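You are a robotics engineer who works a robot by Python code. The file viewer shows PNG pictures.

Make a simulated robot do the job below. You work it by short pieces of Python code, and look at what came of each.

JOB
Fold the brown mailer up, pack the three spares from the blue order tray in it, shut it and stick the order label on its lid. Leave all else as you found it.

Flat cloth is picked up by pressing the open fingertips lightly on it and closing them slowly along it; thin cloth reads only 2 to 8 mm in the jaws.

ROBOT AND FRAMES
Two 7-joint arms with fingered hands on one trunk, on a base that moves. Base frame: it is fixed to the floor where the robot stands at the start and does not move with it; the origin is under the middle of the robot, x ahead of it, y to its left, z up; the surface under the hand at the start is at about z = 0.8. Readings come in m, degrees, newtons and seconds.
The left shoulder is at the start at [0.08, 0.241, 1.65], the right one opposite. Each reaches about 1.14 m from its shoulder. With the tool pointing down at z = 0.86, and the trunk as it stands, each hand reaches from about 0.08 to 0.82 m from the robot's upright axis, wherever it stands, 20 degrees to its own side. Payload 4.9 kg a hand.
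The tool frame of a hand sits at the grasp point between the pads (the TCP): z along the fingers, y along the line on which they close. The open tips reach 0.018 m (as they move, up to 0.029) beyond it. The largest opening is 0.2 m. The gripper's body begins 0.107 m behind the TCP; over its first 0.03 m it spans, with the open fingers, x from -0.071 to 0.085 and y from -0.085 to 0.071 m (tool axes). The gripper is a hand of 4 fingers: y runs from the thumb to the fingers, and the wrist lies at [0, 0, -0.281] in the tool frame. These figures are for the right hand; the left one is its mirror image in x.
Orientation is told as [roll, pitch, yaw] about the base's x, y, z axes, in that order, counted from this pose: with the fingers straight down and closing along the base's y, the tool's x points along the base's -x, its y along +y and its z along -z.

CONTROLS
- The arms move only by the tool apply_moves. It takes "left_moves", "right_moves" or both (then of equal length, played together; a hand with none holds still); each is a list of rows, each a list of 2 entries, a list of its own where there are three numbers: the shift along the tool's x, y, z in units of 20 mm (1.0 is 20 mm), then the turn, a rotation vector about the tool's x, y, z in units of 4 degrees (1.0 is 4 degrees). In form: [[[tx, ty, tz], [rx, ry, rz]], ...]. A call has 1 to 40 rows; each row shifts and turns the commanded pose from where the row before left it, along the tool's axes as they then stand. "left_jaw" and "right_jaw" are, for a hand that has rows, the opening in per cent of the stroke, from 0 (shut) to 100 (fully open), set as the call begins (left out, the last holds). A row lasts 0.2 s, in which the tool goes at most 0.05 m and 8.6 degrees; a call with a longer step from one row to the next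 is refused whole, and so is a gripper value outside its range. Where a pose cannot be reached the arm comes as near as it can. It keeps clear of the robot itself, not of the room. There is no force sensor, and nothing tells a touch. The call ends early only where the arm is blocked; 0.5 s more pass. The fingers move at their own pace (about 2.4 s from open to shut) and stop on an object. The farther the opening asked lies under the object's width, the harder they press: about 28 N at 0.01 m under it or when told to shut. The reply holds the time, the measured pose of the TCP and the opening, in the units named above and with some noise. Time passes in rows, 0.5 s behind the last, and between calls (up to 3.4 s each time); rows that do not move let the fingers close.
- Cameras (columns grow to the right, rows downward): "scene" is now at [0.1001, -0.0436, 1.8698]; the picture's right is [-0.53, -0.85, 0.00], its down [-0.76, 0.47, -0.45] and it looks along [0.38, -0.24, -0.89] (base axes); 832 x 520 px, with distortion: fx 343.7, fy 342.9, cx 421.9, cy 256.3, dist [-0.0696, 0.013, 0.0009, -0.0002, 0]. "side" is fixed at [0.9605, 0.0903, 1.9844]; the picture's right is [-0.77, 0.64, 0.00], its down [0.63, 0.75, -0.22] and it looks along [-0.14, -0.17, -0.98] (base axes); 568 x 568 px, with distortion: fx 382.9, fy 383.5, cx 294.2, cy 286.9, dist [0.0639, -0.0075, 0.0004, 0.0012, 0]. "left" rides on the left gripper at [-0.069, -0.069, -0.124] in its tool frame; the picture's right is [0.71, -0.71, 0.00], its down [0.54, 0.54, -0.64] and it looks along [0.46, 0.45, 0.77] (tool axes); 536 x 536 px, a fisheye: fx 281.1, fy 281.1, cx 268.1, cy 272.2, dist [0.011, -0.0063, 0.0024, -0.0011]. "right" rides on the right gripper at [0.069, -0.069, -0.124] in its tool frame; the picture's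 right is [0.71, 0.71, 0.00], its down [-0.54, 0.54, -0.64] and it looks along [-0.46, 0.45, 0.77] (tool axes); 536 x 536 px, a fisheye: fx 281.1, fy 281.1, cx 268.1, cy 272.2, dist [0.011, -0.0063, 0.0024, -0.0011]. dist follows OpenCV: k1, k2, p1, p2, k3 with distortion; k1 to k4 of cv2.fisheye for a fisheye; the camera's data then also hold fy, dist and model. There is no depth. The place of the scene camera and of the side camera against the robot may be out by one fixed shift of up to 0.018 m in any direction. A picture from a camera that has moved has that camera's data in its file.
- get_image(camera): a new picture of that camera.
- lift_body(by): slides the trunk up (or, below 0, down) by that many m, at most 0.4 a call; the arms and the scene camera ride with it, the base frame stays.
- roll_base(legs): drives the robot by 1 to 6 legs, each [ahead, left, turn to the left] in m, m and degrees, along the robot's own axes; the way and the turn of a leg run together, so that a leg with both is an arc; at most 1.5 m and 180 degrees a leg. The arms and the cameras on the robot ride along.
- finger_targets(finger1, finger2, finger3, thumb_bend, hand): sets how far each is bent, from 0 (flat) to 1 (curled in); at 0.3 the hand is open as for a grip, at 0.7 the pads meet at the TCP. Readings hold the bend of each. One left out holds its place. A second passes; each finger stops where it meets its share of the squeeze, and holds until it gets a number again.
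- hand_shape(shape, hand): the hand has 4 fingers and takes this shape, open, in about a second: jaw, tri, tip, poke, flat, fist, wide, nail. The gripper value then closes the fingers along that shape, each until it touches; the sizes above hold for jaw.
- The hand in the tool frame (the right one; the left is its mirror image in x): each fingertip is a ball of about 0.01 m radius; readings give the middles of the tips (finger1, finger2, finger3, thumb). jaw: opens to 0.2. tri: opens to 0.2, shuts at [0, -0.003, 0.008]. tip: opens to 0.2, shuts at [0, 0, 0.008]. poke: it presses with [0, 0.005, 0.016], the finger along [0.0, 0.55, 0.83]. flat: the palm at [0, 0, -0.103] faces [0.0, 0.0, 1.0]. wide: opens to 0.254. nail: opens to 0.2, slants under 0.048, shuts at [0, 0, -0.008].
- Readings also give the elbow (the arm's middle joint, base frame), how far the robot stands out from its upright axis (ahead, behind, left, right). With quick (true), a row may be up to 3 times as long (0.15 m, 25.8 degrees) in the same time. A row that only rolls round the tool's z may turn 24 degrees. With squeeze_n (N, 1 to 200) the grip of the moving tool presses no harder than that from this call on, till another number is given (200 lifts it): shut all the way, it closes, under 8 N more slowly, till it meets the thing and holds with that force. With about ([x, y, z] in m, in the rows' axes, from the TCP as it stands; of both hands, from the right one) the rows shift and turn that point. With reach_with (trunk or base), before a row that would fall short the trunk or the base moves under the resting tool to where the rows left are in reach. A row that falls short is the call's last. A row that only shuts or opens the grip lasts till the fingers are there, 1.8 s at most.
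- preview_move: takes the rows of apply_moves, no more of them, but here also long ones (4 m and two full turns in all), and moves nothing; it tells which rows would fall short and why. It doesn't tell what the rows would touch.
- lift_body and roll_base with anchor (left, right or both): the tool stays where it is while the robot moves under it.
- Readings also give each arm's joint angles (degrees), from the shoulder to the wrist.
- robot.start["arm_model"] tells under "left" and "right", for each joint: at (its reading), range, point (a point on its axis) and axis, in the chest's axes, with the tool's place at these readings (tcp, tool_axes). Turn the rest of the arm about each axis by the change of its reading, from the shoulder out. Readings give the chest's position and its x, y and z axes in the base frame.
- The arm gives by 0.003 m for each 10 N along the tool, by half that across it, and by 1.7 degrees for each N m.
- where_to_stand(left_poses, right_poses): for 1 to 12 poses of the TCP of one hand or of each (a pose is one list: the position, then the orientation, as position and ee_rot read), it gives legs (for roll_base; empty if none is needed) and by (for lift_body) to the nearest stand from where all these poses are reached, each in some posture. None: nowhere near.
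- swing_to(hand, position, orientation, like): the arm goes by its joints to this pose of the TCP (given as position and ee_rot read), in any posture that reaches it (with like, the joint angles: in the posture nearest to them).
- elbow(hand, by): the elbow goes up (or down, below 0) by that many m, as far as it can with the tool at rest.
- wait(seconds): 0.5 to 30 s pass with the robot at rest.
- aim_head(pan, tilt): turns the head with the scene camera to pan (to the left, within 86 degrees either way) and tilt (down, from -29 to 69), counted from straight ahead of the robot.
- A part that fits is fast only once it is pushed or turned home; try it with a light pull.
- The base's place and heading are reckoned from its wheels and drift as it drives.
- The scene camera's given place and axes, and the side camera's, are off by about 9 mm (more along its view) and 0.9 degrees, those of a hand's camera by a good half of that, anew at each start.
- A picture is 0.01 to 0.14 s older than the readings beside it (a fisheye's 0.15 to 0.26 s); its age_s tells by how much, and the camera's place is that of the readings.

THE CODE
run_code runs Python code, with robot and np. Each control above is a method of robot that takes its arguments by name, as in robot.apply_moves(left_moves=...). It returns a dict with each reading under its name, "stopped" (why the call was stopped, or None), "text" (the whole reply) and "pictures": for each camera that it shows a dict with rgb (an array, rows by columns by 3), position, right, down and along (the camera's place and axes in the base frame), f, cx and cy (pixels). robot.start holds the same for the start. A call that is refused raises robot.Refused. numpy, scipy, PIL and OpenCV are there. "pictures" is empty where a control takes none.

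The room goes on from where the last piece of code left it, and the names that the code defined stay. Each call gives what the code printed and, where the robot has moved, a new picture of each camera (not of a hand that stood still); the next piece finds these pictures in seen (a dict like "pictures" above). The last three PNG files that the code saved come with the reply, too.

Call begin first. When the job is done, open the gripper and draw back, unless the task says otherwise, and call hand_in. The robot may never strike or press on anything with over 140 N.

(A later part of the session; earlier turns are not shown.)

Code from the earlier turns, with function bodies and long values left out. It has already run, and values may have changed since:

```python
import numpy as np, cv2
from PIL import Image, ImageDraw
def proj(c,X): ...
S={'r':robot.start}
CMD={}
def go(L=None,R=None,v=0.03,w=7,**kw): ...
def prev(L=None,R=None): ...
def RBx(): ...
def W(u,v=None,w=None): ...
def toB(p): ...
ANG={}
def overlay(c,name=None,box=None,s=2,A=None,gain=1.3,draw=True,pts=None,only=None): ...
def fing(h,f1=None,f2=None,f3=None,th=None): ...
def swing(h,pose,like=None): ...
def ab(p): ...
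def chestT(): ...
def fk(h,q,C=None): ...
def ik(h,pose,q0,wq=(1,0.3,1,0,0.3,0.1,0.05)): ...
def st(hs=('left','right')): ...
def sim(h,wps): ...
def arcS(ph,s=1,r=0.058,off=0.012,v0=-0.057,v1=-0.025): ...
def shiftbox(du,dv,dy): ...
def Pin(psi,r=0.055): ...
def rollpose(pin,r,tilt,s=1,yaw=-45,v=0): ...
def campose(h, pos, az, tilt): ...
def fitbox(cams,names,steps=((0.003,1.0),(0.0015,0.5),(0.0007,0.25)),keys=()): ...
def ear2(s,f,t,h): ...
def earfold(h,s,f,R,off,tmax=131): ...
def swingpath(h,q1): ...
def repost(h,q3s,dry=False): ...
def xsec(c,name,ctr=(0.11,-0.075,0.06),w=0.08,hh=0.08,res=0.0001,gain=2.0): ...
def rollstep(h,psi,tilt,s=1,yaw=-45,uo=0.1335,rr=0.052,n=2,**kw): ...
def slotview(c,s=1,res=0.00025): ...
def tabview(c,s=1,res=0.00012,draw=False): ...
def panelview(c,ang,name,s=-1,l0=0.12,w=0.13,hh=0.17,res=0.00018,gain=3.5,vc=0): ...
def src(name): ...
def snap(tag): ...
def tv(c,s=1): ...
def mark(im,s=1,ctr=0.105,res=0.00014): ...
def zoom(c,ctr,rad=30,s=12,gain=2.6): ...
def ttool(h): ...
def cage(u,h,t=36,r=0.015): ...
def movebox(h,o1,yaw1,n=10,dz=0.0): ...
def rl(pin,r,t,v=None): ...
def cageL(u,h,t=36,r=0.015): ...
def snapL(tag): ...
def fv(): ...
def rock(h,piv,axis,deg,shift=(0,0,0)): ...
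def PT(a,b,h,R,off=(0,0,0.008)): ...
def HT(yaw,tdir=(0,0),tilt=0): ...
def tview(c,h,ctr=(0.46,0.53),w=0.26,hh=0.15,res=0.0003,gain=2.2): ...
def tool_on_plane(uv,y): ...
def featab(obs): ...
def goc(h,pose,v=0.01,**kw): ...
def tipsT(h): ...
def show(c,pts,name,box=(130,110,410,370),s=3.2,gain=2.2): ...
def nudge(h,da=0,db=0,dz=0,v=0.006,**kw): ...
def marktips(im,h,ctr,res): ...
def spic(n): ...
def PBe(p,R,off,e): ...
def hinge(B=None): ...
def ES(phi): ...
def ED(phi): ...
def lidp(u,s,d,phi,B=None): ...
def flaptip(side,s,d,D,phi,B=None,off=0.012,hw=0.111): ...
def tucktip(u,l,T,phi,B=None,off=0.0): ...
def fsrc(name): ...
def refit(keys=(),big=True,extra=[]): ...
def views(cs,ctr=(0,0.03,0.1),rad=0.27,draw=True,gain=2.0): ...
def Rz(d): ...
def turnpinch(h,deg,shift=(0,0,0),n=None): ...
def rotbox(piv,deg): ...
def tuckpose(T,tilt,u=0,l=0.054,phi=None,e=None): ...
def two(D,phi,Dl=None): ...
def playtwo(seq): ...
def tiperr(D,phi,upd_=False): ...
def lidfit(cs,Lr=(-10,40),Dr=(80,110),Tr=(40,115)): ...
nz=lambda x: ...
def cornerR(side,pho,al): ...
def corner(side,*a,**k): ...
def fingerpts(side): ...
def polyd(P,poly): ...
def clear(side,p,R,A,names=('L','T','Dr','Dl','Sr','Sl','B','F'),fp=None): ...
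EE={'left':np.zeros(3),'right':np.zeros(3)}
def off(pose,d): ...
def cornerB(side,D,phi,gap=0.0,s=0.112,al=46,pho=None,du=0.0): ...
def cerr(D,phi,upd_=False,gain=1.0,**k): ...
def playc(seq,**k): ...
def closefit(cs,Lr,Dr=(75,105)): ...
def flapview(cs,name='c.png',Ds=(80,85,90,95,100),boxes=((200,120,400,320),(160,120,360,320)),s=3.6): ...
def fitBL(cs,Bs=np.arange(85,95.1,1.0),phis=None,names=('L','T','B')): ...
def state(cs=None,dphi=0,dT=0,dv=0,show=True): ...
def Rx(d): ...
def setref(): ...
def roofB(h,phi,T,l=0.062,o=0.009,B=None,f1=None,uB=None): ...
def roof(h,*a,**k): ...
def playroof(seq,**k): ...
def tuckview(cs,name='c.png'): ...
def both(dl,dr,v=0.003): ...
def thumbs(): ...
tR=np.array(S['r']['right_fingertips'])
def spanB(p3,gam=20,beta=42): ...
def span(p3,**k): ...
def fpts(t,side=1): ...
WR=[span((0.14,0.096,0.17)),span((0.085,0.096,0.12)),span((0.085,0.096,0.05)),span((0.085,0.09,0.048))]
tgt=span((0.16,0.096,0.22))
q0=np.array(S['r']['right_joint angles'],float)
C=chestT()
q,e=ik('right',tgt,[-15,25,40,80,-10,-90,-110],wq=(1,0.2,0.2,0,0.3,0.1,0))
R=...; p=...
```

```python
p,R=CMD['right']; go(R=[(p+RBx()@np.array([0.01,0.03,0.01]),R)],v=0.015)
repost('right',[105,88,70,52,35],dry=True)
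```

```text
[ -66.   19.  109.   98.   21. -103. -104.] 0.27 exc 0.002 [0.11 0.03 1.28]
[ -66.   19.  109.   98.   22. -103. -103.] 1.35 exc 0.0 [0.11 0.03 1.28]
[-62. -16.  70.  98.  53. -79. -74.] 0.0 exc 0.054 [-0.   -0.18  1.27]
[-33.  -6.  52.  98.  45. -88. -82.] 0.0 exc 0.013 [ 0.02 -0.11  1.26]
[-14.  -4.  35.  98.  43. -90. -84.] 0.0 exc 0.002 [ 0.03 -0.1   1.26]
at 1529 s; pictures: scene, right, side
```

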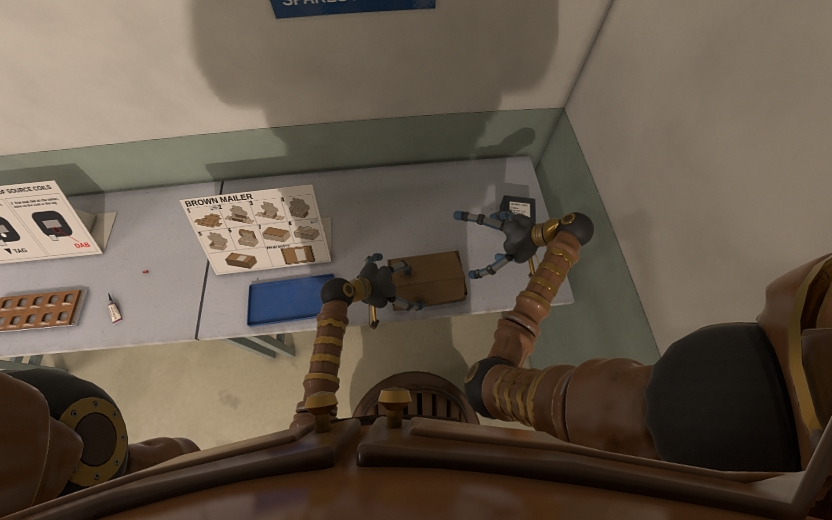

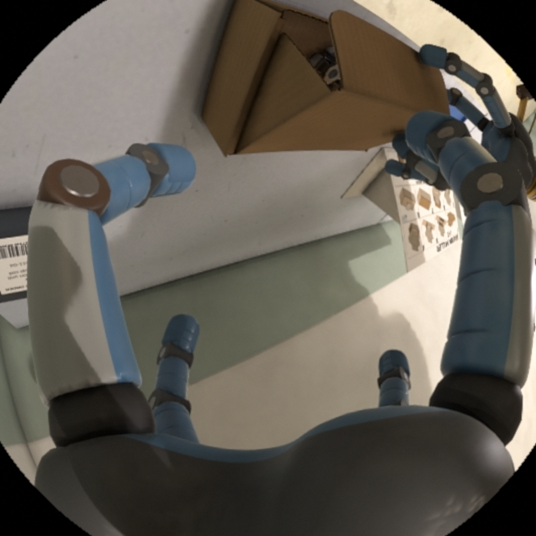

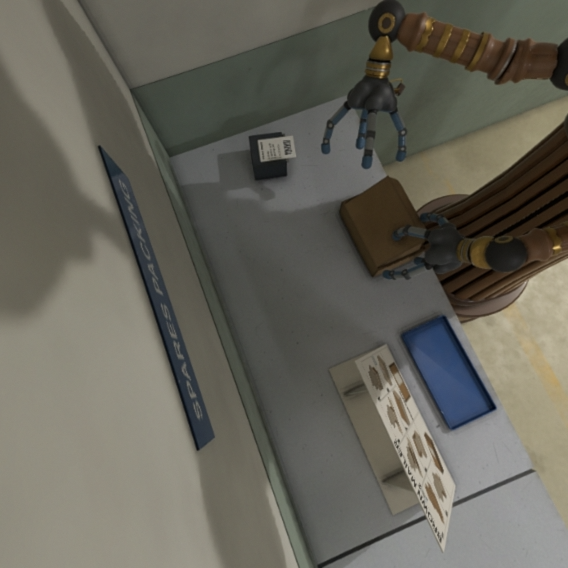

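```python
tgt=span((0.17,0.096,0.17))
q0=np.array(S['r']['right_joint angles'],float); print(q0)
q,e=ik('right',tgt,[5,15,15,70,30,-105,-100],wq=(1,0.2,0.2,0,0.3,0.1,0)); print(np.round(q),e)
for f in np.linspace(0,1,8):
    p,R,pts=fk('right',q0+(q-q0)*f,C); print(np.round(toB(p),3),'elb',np.round(ab(pts[3]),2),'wr',np.round(ab(pts[5]),2),np.round([toB(p+R@t) for t in tR],2).tolist())
```

```text
[ -74.7   13.6  111.6   98.9   28.1 -100.4  -97.4]
[  25.   19.   -9.   64.   38. -113.  -98.] 0.018456436090415942
[0.173 0.013 0.243] elb [0.08 0.   1.27] wr [ 0.4  -0.26  1.25] [[0.12, -0.07, 0.24], [0.09, 0.06, 0.34], [0.22, 0.1, 0.24], [0.22, -0.01, 0.19]]
[0.137 0.044 0.252] elb [ 0.11 -0.    1.27] wr [ 0.45 -0.24  1.25] [[0.09, -0.05, 0.25], [0.05, 0.08, 0.35], [0.17, 0.13, 0.24], [0.18, 0.02, 0.2]]
[0.114 0.068 0.261] elb [ 0.14 -0.01  1.28] wr [ 0.49 -0.23  1.25] [[0.07, -0.03, 0.26], [0.03, 0.1, 0.37], [0.14, 0.16, 0.25], [0.16, 0.05, 0.2]]
[0.104 0.083 0.267] elb [ 0.16 -0.03  1.28] wr [ 0.52 -0.23  1.26] [[0.07, -0.02, 0.27], [0.02, 0.11, 0.37], [0.12, 0.18, 0.26], [0.15, 0.07, 0.21]]
[0.106 0.087 0.265] elb [ 0.18 -0.06  1.29] wr [ 0.55 -0.23  1.26] [[0.08, -0.01, 0.27], [0.02, 0.11, 0.37], [0.12, 0.18, 0.25], [0.15, 0.07, 0.21]]
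[0.12  0.076 0.254] elb [ 0.19 -0.09  1.29] wr [ 0.57 -0.24  1.25] [[0.1, -0.03, 0.26], [0.03, 0.1, 0.36], [0.12, 0.17, 0.24], [0.16, 0.06, 0.2]]
[0.143 0.051 0.235] elb [ 0.19 -0.12  1.29] wr [ 0.58 -0.26  1.23] [[0.13, -0.05, 0.25], [0.05, 0.08, 0.33], [0.14, 0.14, 0.21], [0.19, 0.04, 0.18]]
[0.174 0.008 0.209] elb [ 0.18 -0.15  1.3 ] wr [ 0.57 -0.28  1.2 ] [[0.17, -0.09, 0.24], [0.08, 0.04, 0.3], [0.17, 0.1, 0.17], [0.22, -0.01, 0.16]]
at 1529 s; pictures: none, as the robot has not moved
```

```python
swing('right',tgt,like=q); st(['right'])
WR=[span((0.085,0.097,0.125)),span((0.085,0.097,0.05)),span((0.085,0.09,0.048))]
prev(None,WR); sim('right',WR)
go(R=[span((0.13,0.097,0.14)),WR[0]],v=0.012)
cs=state(); st()
```

```text
R tcpB [0.1765 0.0084 0.207 ] err [ 1.2  0.1 -1.1] [ 0.1  0.1 -0.1] w 0.1096 q [  24   18   -7   66   37 -114  -98] elb ab [ 0.18 -0.15  1.29]
   tips [[171, -91, 237], [81, 41, 298], [171, 96, 169], [225, -10, 157]] [0.33, 0.12, 0.36, 0.4]
every row is in reach
right fingertips at the last pose, as now bent (base frame): [[0.359, -0.13, 0.916], [0.51, -0.079, 0.977], [0.538, -0.18, 0.848], [0.422, -0.203, 0.837]]
[  21   17   -7   65   38 -111  -97] elb [ 0.18 -0.14  1.29] wr [ 0.56 -0.25  1.19] 0.0
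[  19   16   -8   64   39 -108  -96] elb [ 0.18 -0.13  1.29] wr [ 0.56 -0.23  1.18] 0.0
[  17   16   -9   63   40 -105  -95] elb [ 0.18 -0.12  1.29] wr [ 0.56 -0.2   1.16] 0.0
[ 16  18  -9  54  40 -99 -99] elb [ 0.19 -0.12  1.29] wr [ 0.56 -0.2   1.12] 0.0
[  15   22   -9   42   40  -93 -103] elb [ 0.22 -0.13  1.31] wr [ 0.56 -0.2   1.09] 0.0
[  16   21   -9   44   40  -93 -103] elb [ 0.21 -0.13  1.3 ] wr [ 0.56 -0.2   1.09] 0.0
[  16   21   -9   44   40  -93 -103] elb [ 0.21 -0.13  1.3 ] wr [ 0.56 -0.2   1.09] 0.0
dv -0.0
score 1065.7 moved [ 2.2 -0.   0. ] 0.25 ab [0.4743 0.0729 0.8   ] -15.5 {}
[(584, np.float64(91.0), np.float64(33.0)), (584, np.float64(92.5), np.float64(34.0)), (581, np.float64(92.5), np.float64(33.0)), (572, np.float64(92.5), np.float64(35.0))]
T [(77.0, 212.0), (96.0, 110.1)] med 121.7
phi 33.0 B 91.0 T 77.0
L tcpB [-0.0938 -0.0188  0.1269] err [ 2.1 -0.6 -1. ] [-0.1 -0.1  0. ] w 0.1168 q [ 18 -17 -22  94  30 -54 -63] elb ab [-0.05  0.37  1.26]
   tips [[-34, -108, 120], [-66, 1, 145], [-145, 70, 120], [-140, -50, 69]] [0.31, 0.59, 0.33, 0.42]
R tcpB [0.0879 0.0087 0.1646] err [-0.2 -0.3  1.5] [ 0.1  0.2 -0.1] w 0.1096 q [  17   16   -8   63   40 -105  -95] elb ab [ 0.17 -0.12  1.28]
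   tips [[82, -90, 194], [-7, 42, 256], [83, 96, 127], [136, -10, 115]] [0.33, 0.12, 0.36, 0.4]
at 1540 s; pictures: scene, right, left, side, a.png, b.png
```

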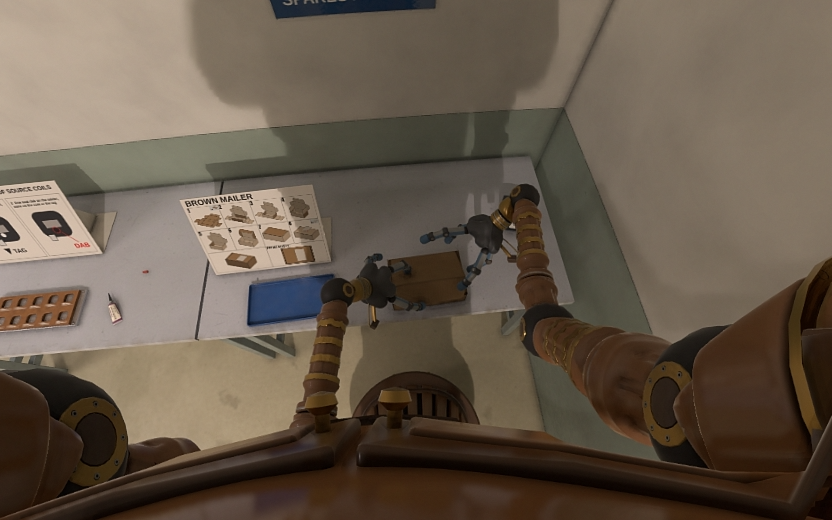

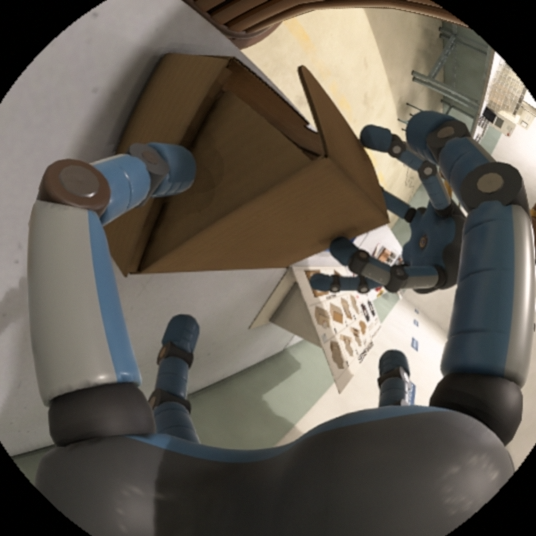

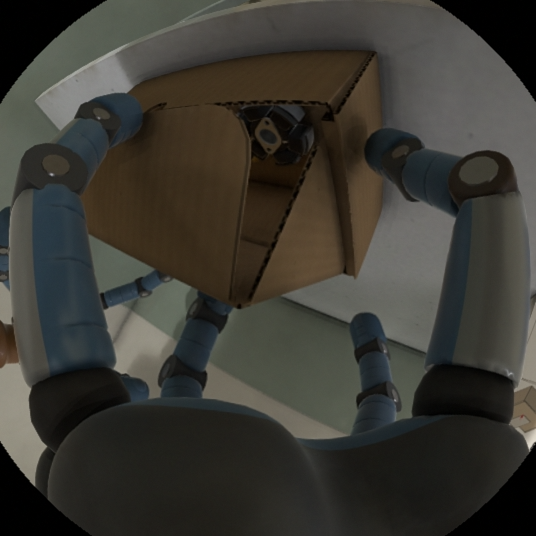

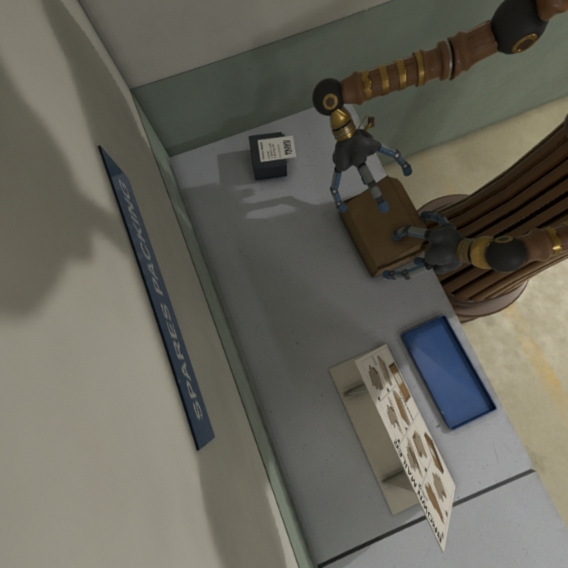

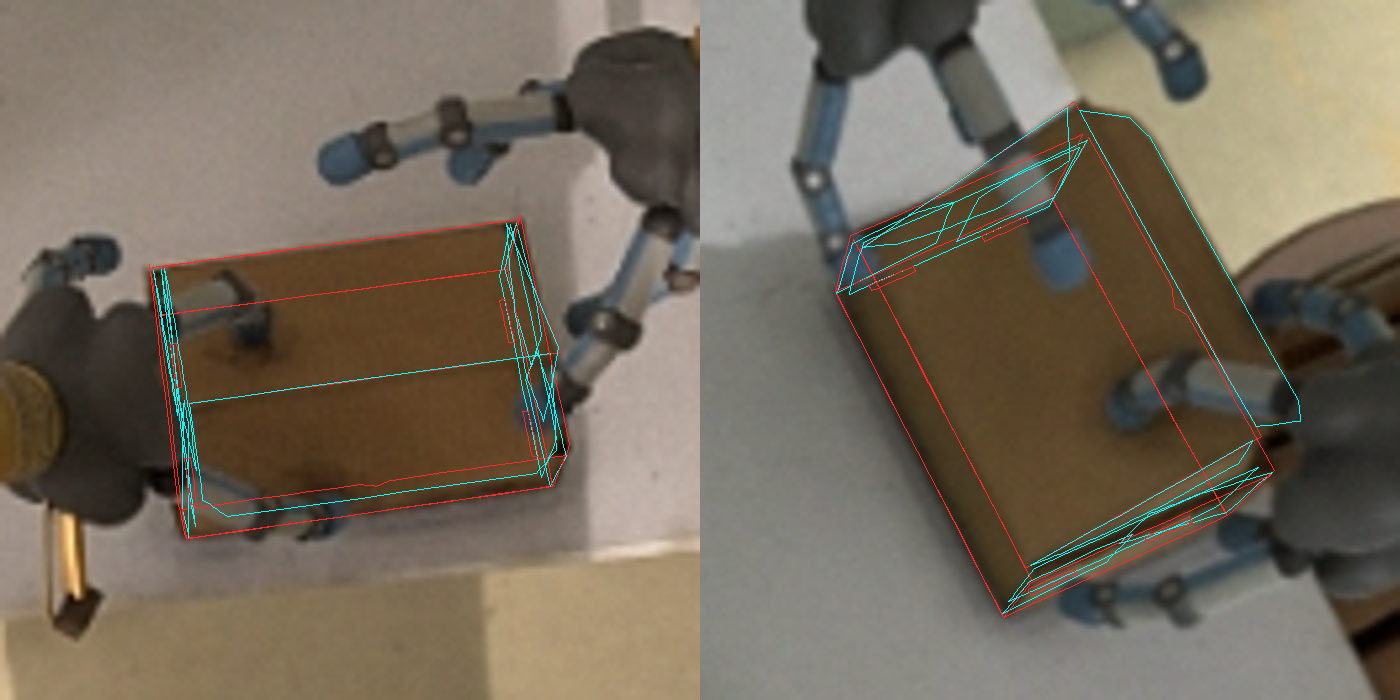

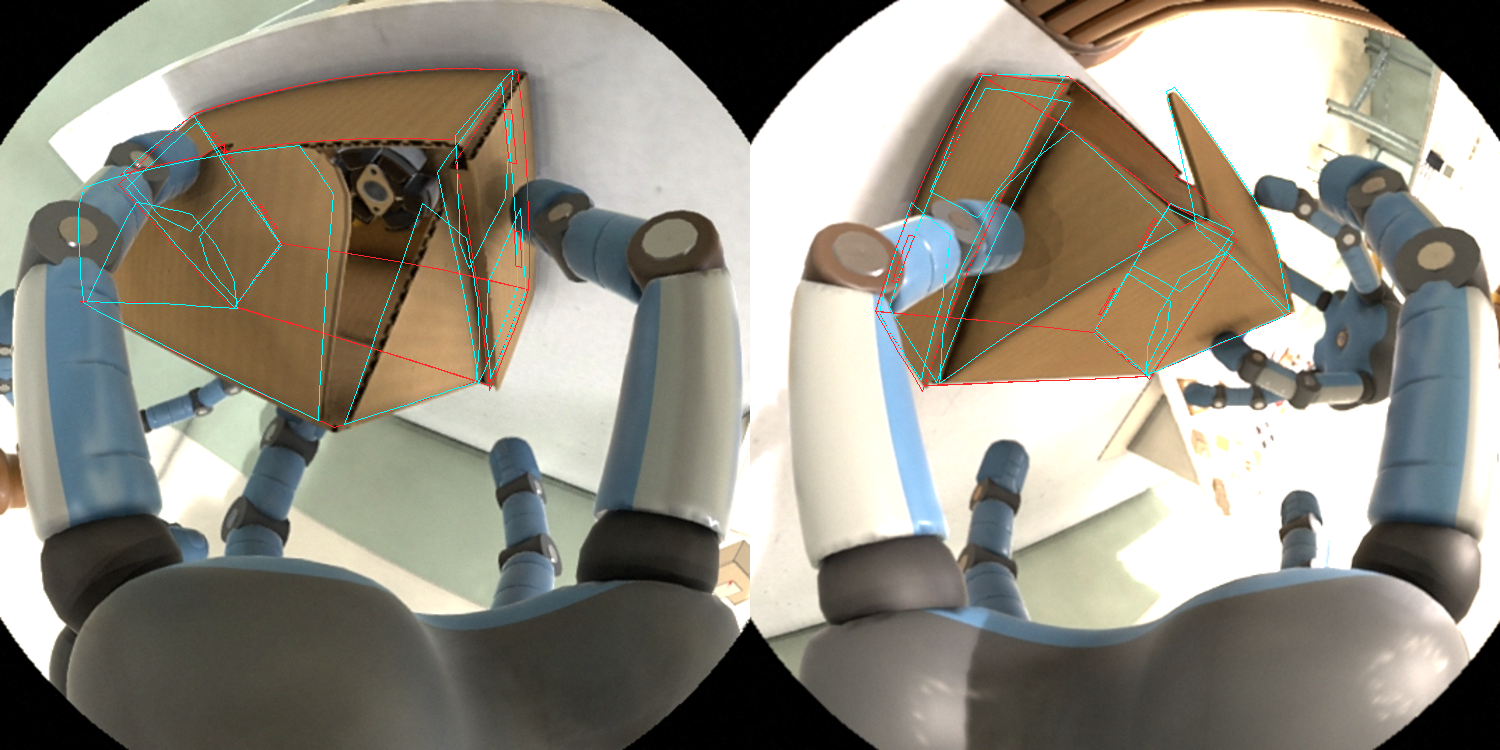

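```python
tR=np.array(S['r']['right_fingertips'])
go(R=[span((0.088,0.097,0.11)),span((0.088,0.097,0.07))],v=0.008)
go(R=[span((0.088,0.094,0.058)),span((0.088,0.091,0.048))],v=0.004)
cs=state(dT=9,dphi=-1); st()
```

```text
dv -0.0
score 986.8 moved [-3.  0.  0.] 0.0 ab [0.4741 0.0759 0.8   ] -15.5 {}
[(479, np.float64(94.0), np.float64(33.0)), (476, np.float64(92.5), np.float64(33.0)), (469, np.float64(91.0), np.float64(32.0)), (456, np.float64(92.5), np.float64(32.0))]
T [(91.0, 203.0)] med 106.2
phi 33.0 B 94.0 T 91.0
L tcpB [-0.092  -0.0202  0.1272] err [ 0.9 -2.1 -0.7] [-0.  -0.1  0. ] w 0.1147 q [ 18 -17 -22  94  29 -54 -63] elb ab [-0.05  0.37  1.26]
   tips [[-32, -103, 121], [-64, -1, 145], [-144, 68, 121], [-138, -51, 69]] [0.33, 0.59, 0.33, 0.42]
R tcpB [0.0959 0.0034 0.0871] err [-0.4  0.1  1. ] [-0.   0.1  0.2] w 0.1085 q [  16   22   -9   42   40  -93 -104] elb ab [ 0.21 -0.13  1.31]
   tips [[91, -94, 116], [0, 36, 178], [90, 91, 49], [144, -15, 37]] [0.33, 0.12, 0.36, 0.4]
at 1544 s; pictures: scene, right, side, a.png, b.png
```

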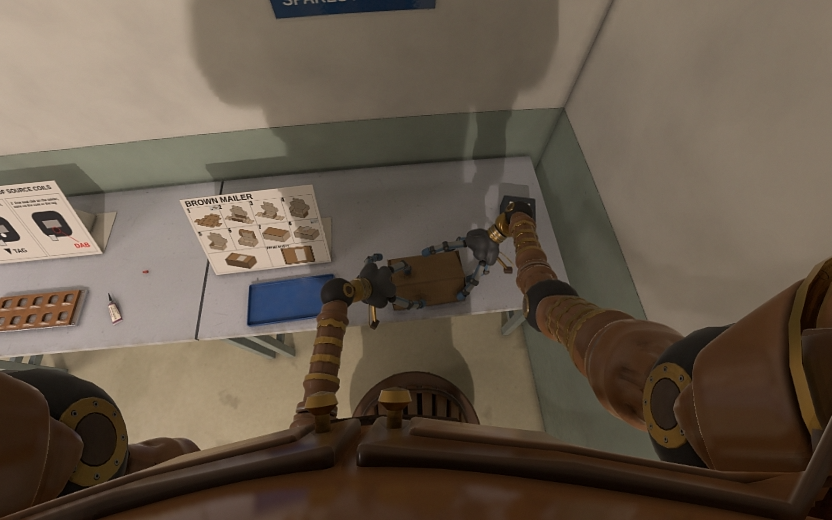

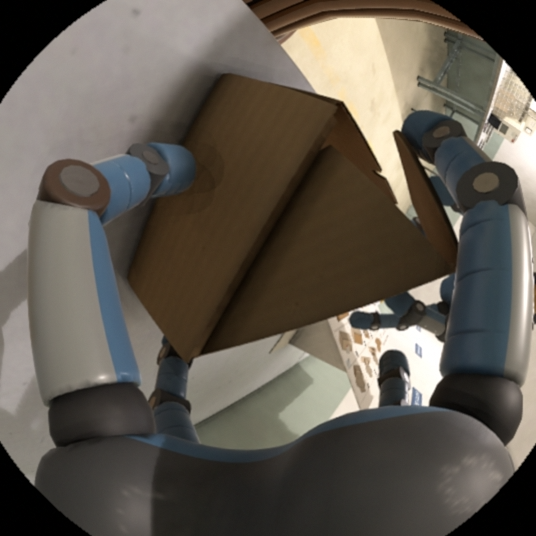

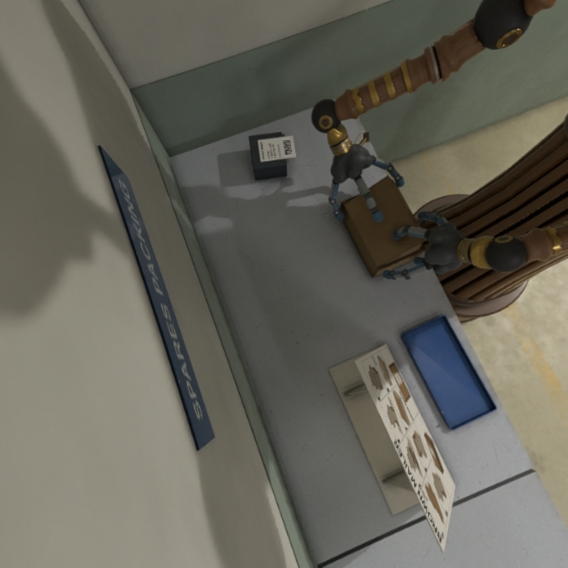

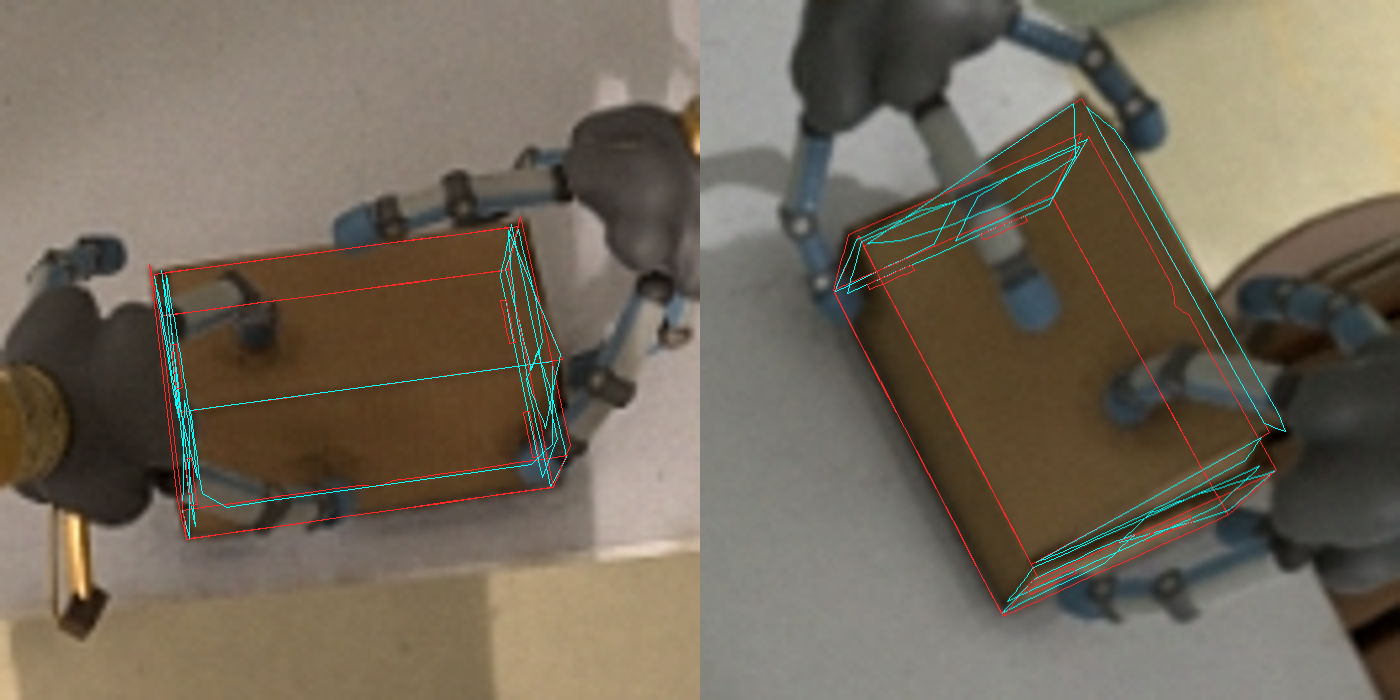

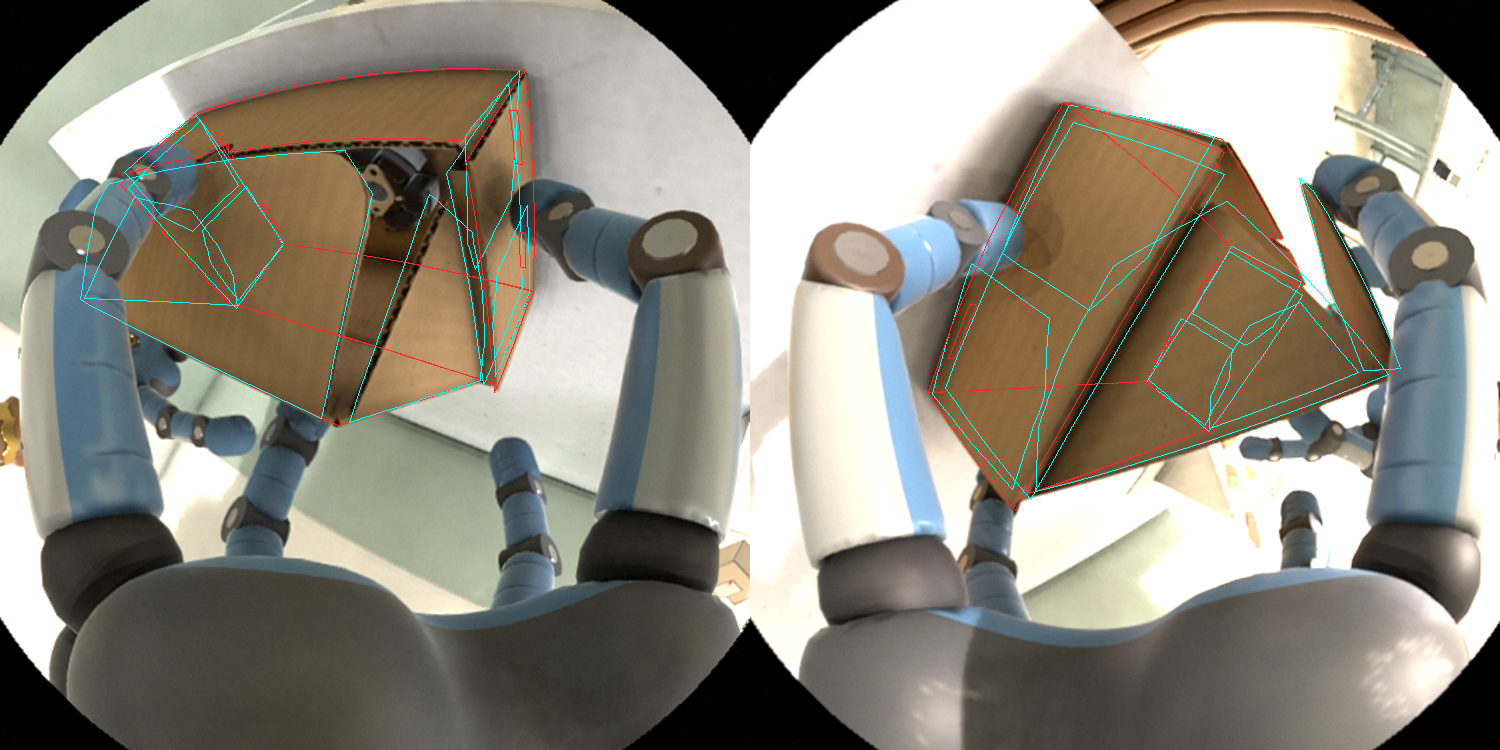

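```python
fing('left',f1=0.15)
fing('right',f1=0.355); fing('right',f1=0.38)
def prof(cs,name='c.png',box=(300,70,460,270)):
    c=cs[3]; a=overlay(c,None,box,4,gain=2.2,draw=False); b=overlay(c,None,box,4,gain=2.2,only=['T','F'])
    im=Image.fromarray(b); d=ImageDraw.Draw(im); p=180-ANG['B']-ANG['L']
    for q in np.arange(p,22,-1.0):
        x,y=(proj(c,W(tucktip(0.092,0.075,ANG['T'],q)))+0.5-np.array(box[:2]))*4; d.ellipse([x-1.5,y-1.5,x+1.5,y+1.5],fill=(255,0,255))
    x,y=(proj(c,W(0.092,-0.079-0.079*np.cos(np.radians(ANG['F'])),0.079))+0.5-np.array(box[:2]))*4; d.ellipse([x-4,y-4,x+4,y+4],outline=(0,160,0))
    Image.fromarray(np.hstack([a,np.array(im)])).save(name)
cs=state(dT=8); st(); prof(cs); print(np.round(tucktip(0,0.075,ANG['T'],180-ANG['B']-ANG['L']),4))
```

```text
dv 0.003
score 1042.6 moved [ 2.3 -2.2  0. ] 0.5 ab [0.475  0.0736 0.8   ] -15.0 {}
[(477, np.float64(92.5), np.float64(34.0)), (459, np.float64(91.0), np.float64(34.0)), (452, np.float64(89.5), np.float64(33.0)), (447, np.float64(91.0), np.float64(33.0))]
T [(95.0, 244.8), (104.0, 142.5)] med 131.6
phi 34.0 B 92.5 T 95.0
L tcpB [-0.0956 -0.0177  0.1287] err [-0.2  0.4  0.8] [-0.  -0.1  0. ] w 0.1396 q [ 18 -17 -22  94  30 -54 -63] elb ab [-0.05  0.37  1.27]
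   tips [[-26, -129, 133], [-67, 2, 147], [-146, 71, 122], [-142, -48, 71]] [0.15, 0.59, 0.33, 0.43]
R tcpB [0.093  0.0013 0.0855] err [-0.9 -0.5 -0.6] [0.  0.2 0.1] w 0.1058 q [  16   22   -9   42   40  -93 -104] elb ab [ 0.22 -0.13  1.3 ]
   tips [[89, -91, 115], [-2, 35, 177], [88, 89, 47], [141, -17, 35]] [0.35, 0.12, 0.36, 0.4]
[ 0.     -0.0852  0.0992]
at 1550 s; pictures: scene, left, side, a.png, b.png, c.png
```

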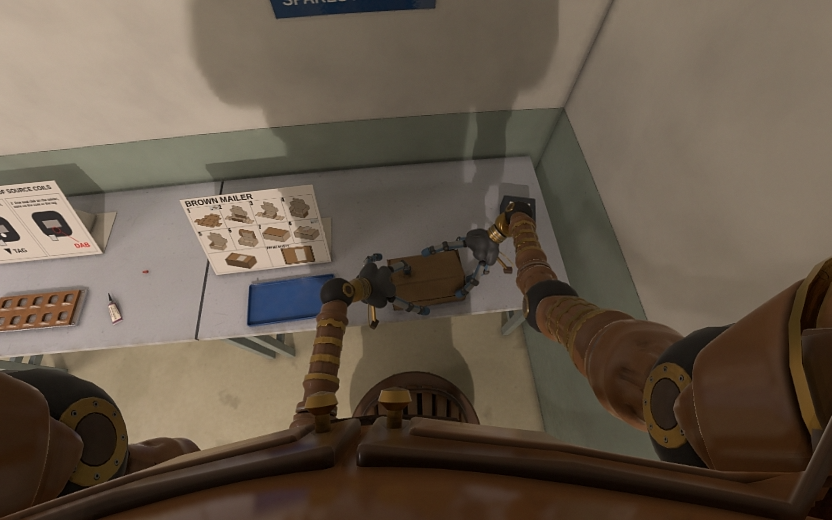

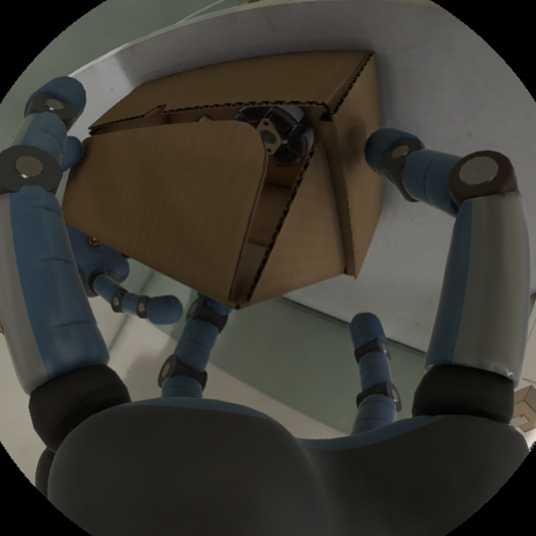

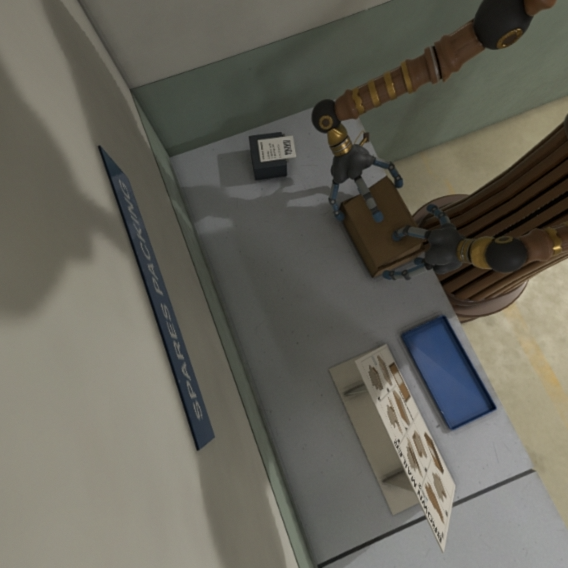

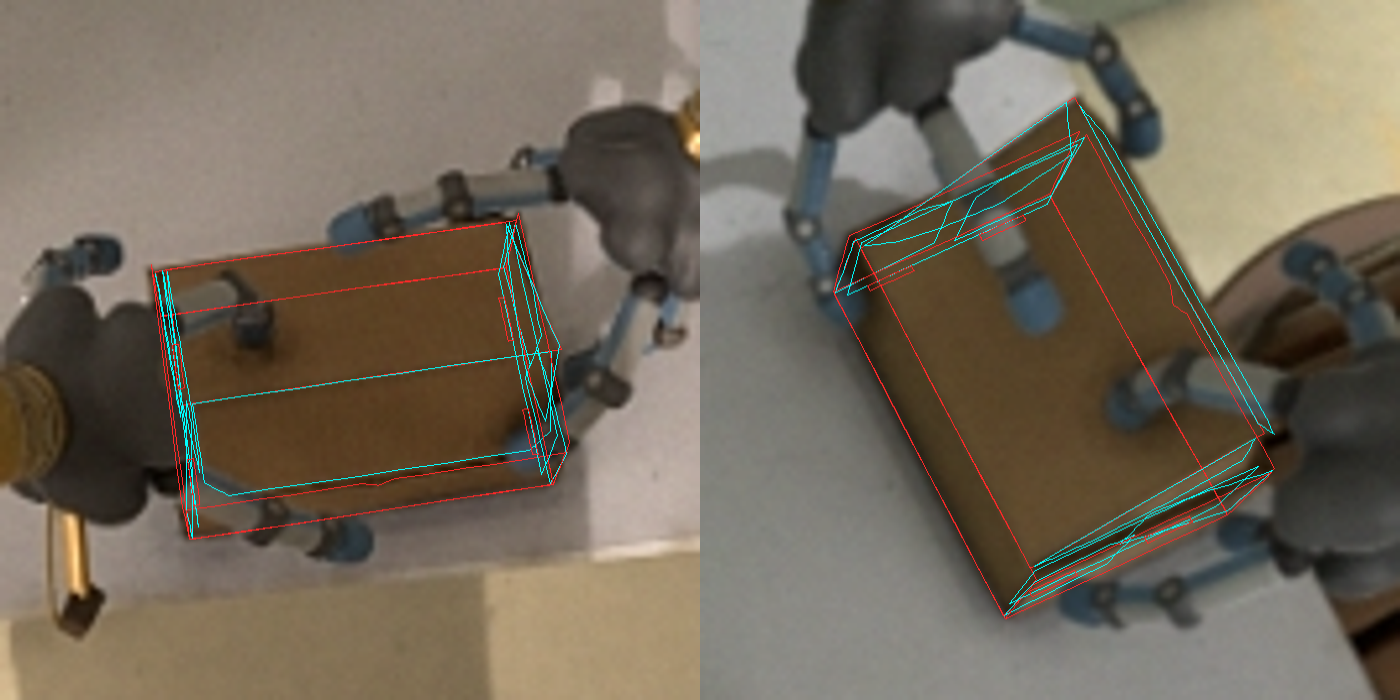

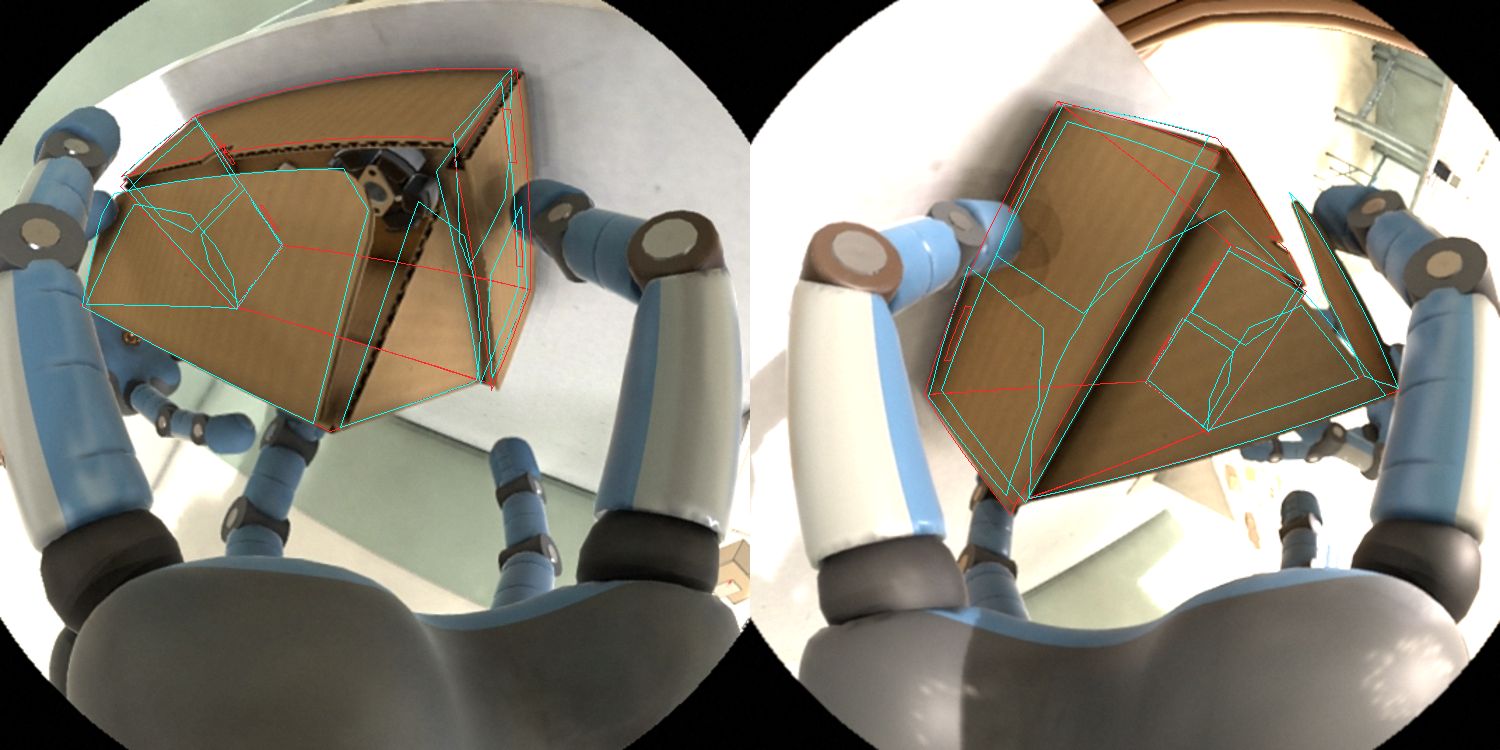

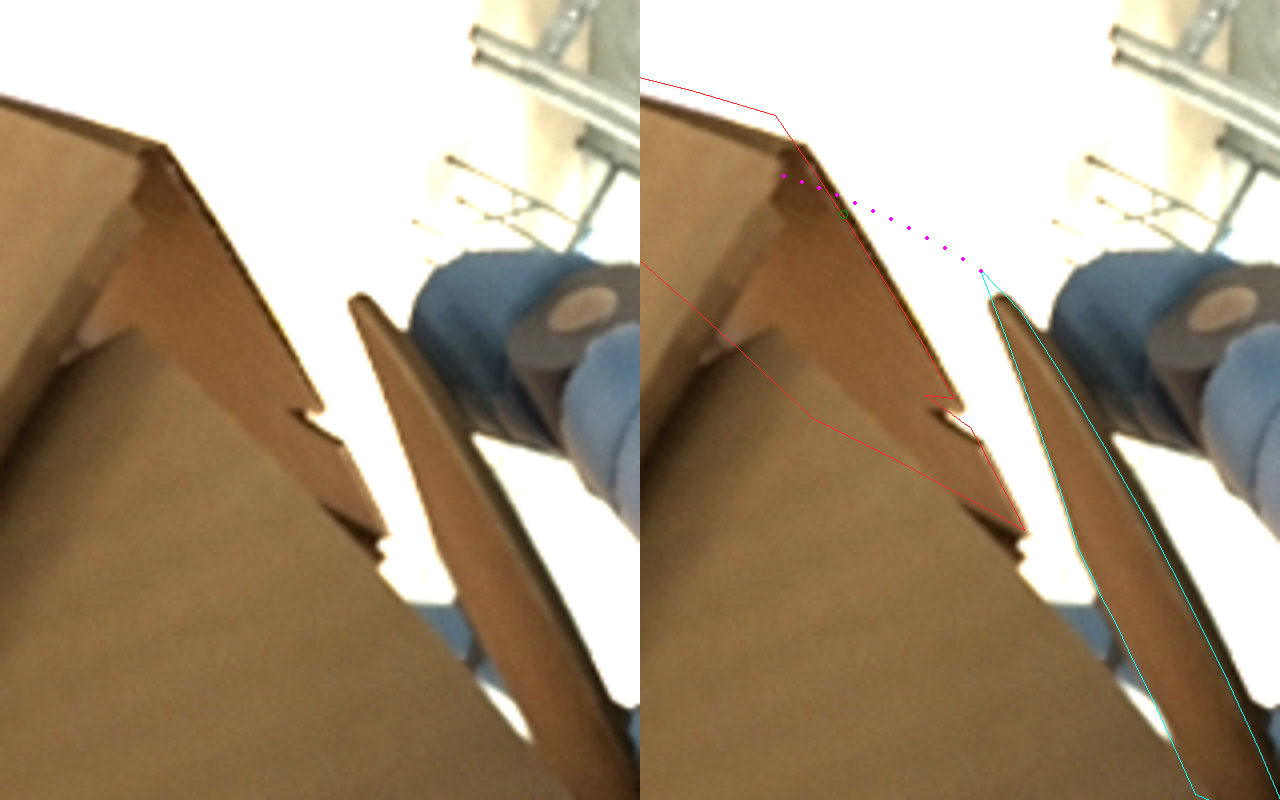

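```python
fing('right',f1=0.41); st(['right'])
cs=state(dT=5); st(['right']); prof(cs); print(np.round(tucktip(0,0.075,ANG['T'],180-ANG['B']-ANG['L']),4))
```

```text
R tcpB [0.0933 0.0013 0.0855] err [-0.6 -0.4 -0.6] [0.1 0.1 0.1] w 0.0929 q [  16   22   -9   42   40  -93 -104] elb ab [ 0.21 -0.13  1.3 ]
   tips [[92, -83, 107], [-2, 35, 177], [89, 89, 48], [141, -17, 35]] [0.4, 0.12, 0.36, 0.4]
dv -0.0
score 1015.6 moved [-1.5  0.8  0. ] 0.25 ab [0.4758 0.0752 0.8   ] -14.75 {}
[(515, np.float64(92.5), np.float64(33.0)), (480, np.float64(91.0), np.float64(33.0)), (480, np.float64(94.0), np.float64(33.0)), (467, np.float64(91.0), np.float64(32.0))]
T [(101.0, 279.8), (86.0, 187.7)] med 186.9
phi 33.0 B 92.5 T 101.0
R tcpB [0.0948 0.0002 0.0854] err [-0.7 -0.3 -0.7] [0.1 0.1 0.1] w 0.0929 q [  16   22   -9   42   40  -93 -104] elb ab [ 0.21 -0.13  1.3 ]
   tips [[93, -84, 106], [0, 34, 177], [91, 88, 47], [143, -19, 35]] [0.4, 0.12, 0.36, 0.41]
[ 0.     -0.0784  0.0931]
at 1552 s; pictures: scene, right, side, a.png, b.png, c.png
```

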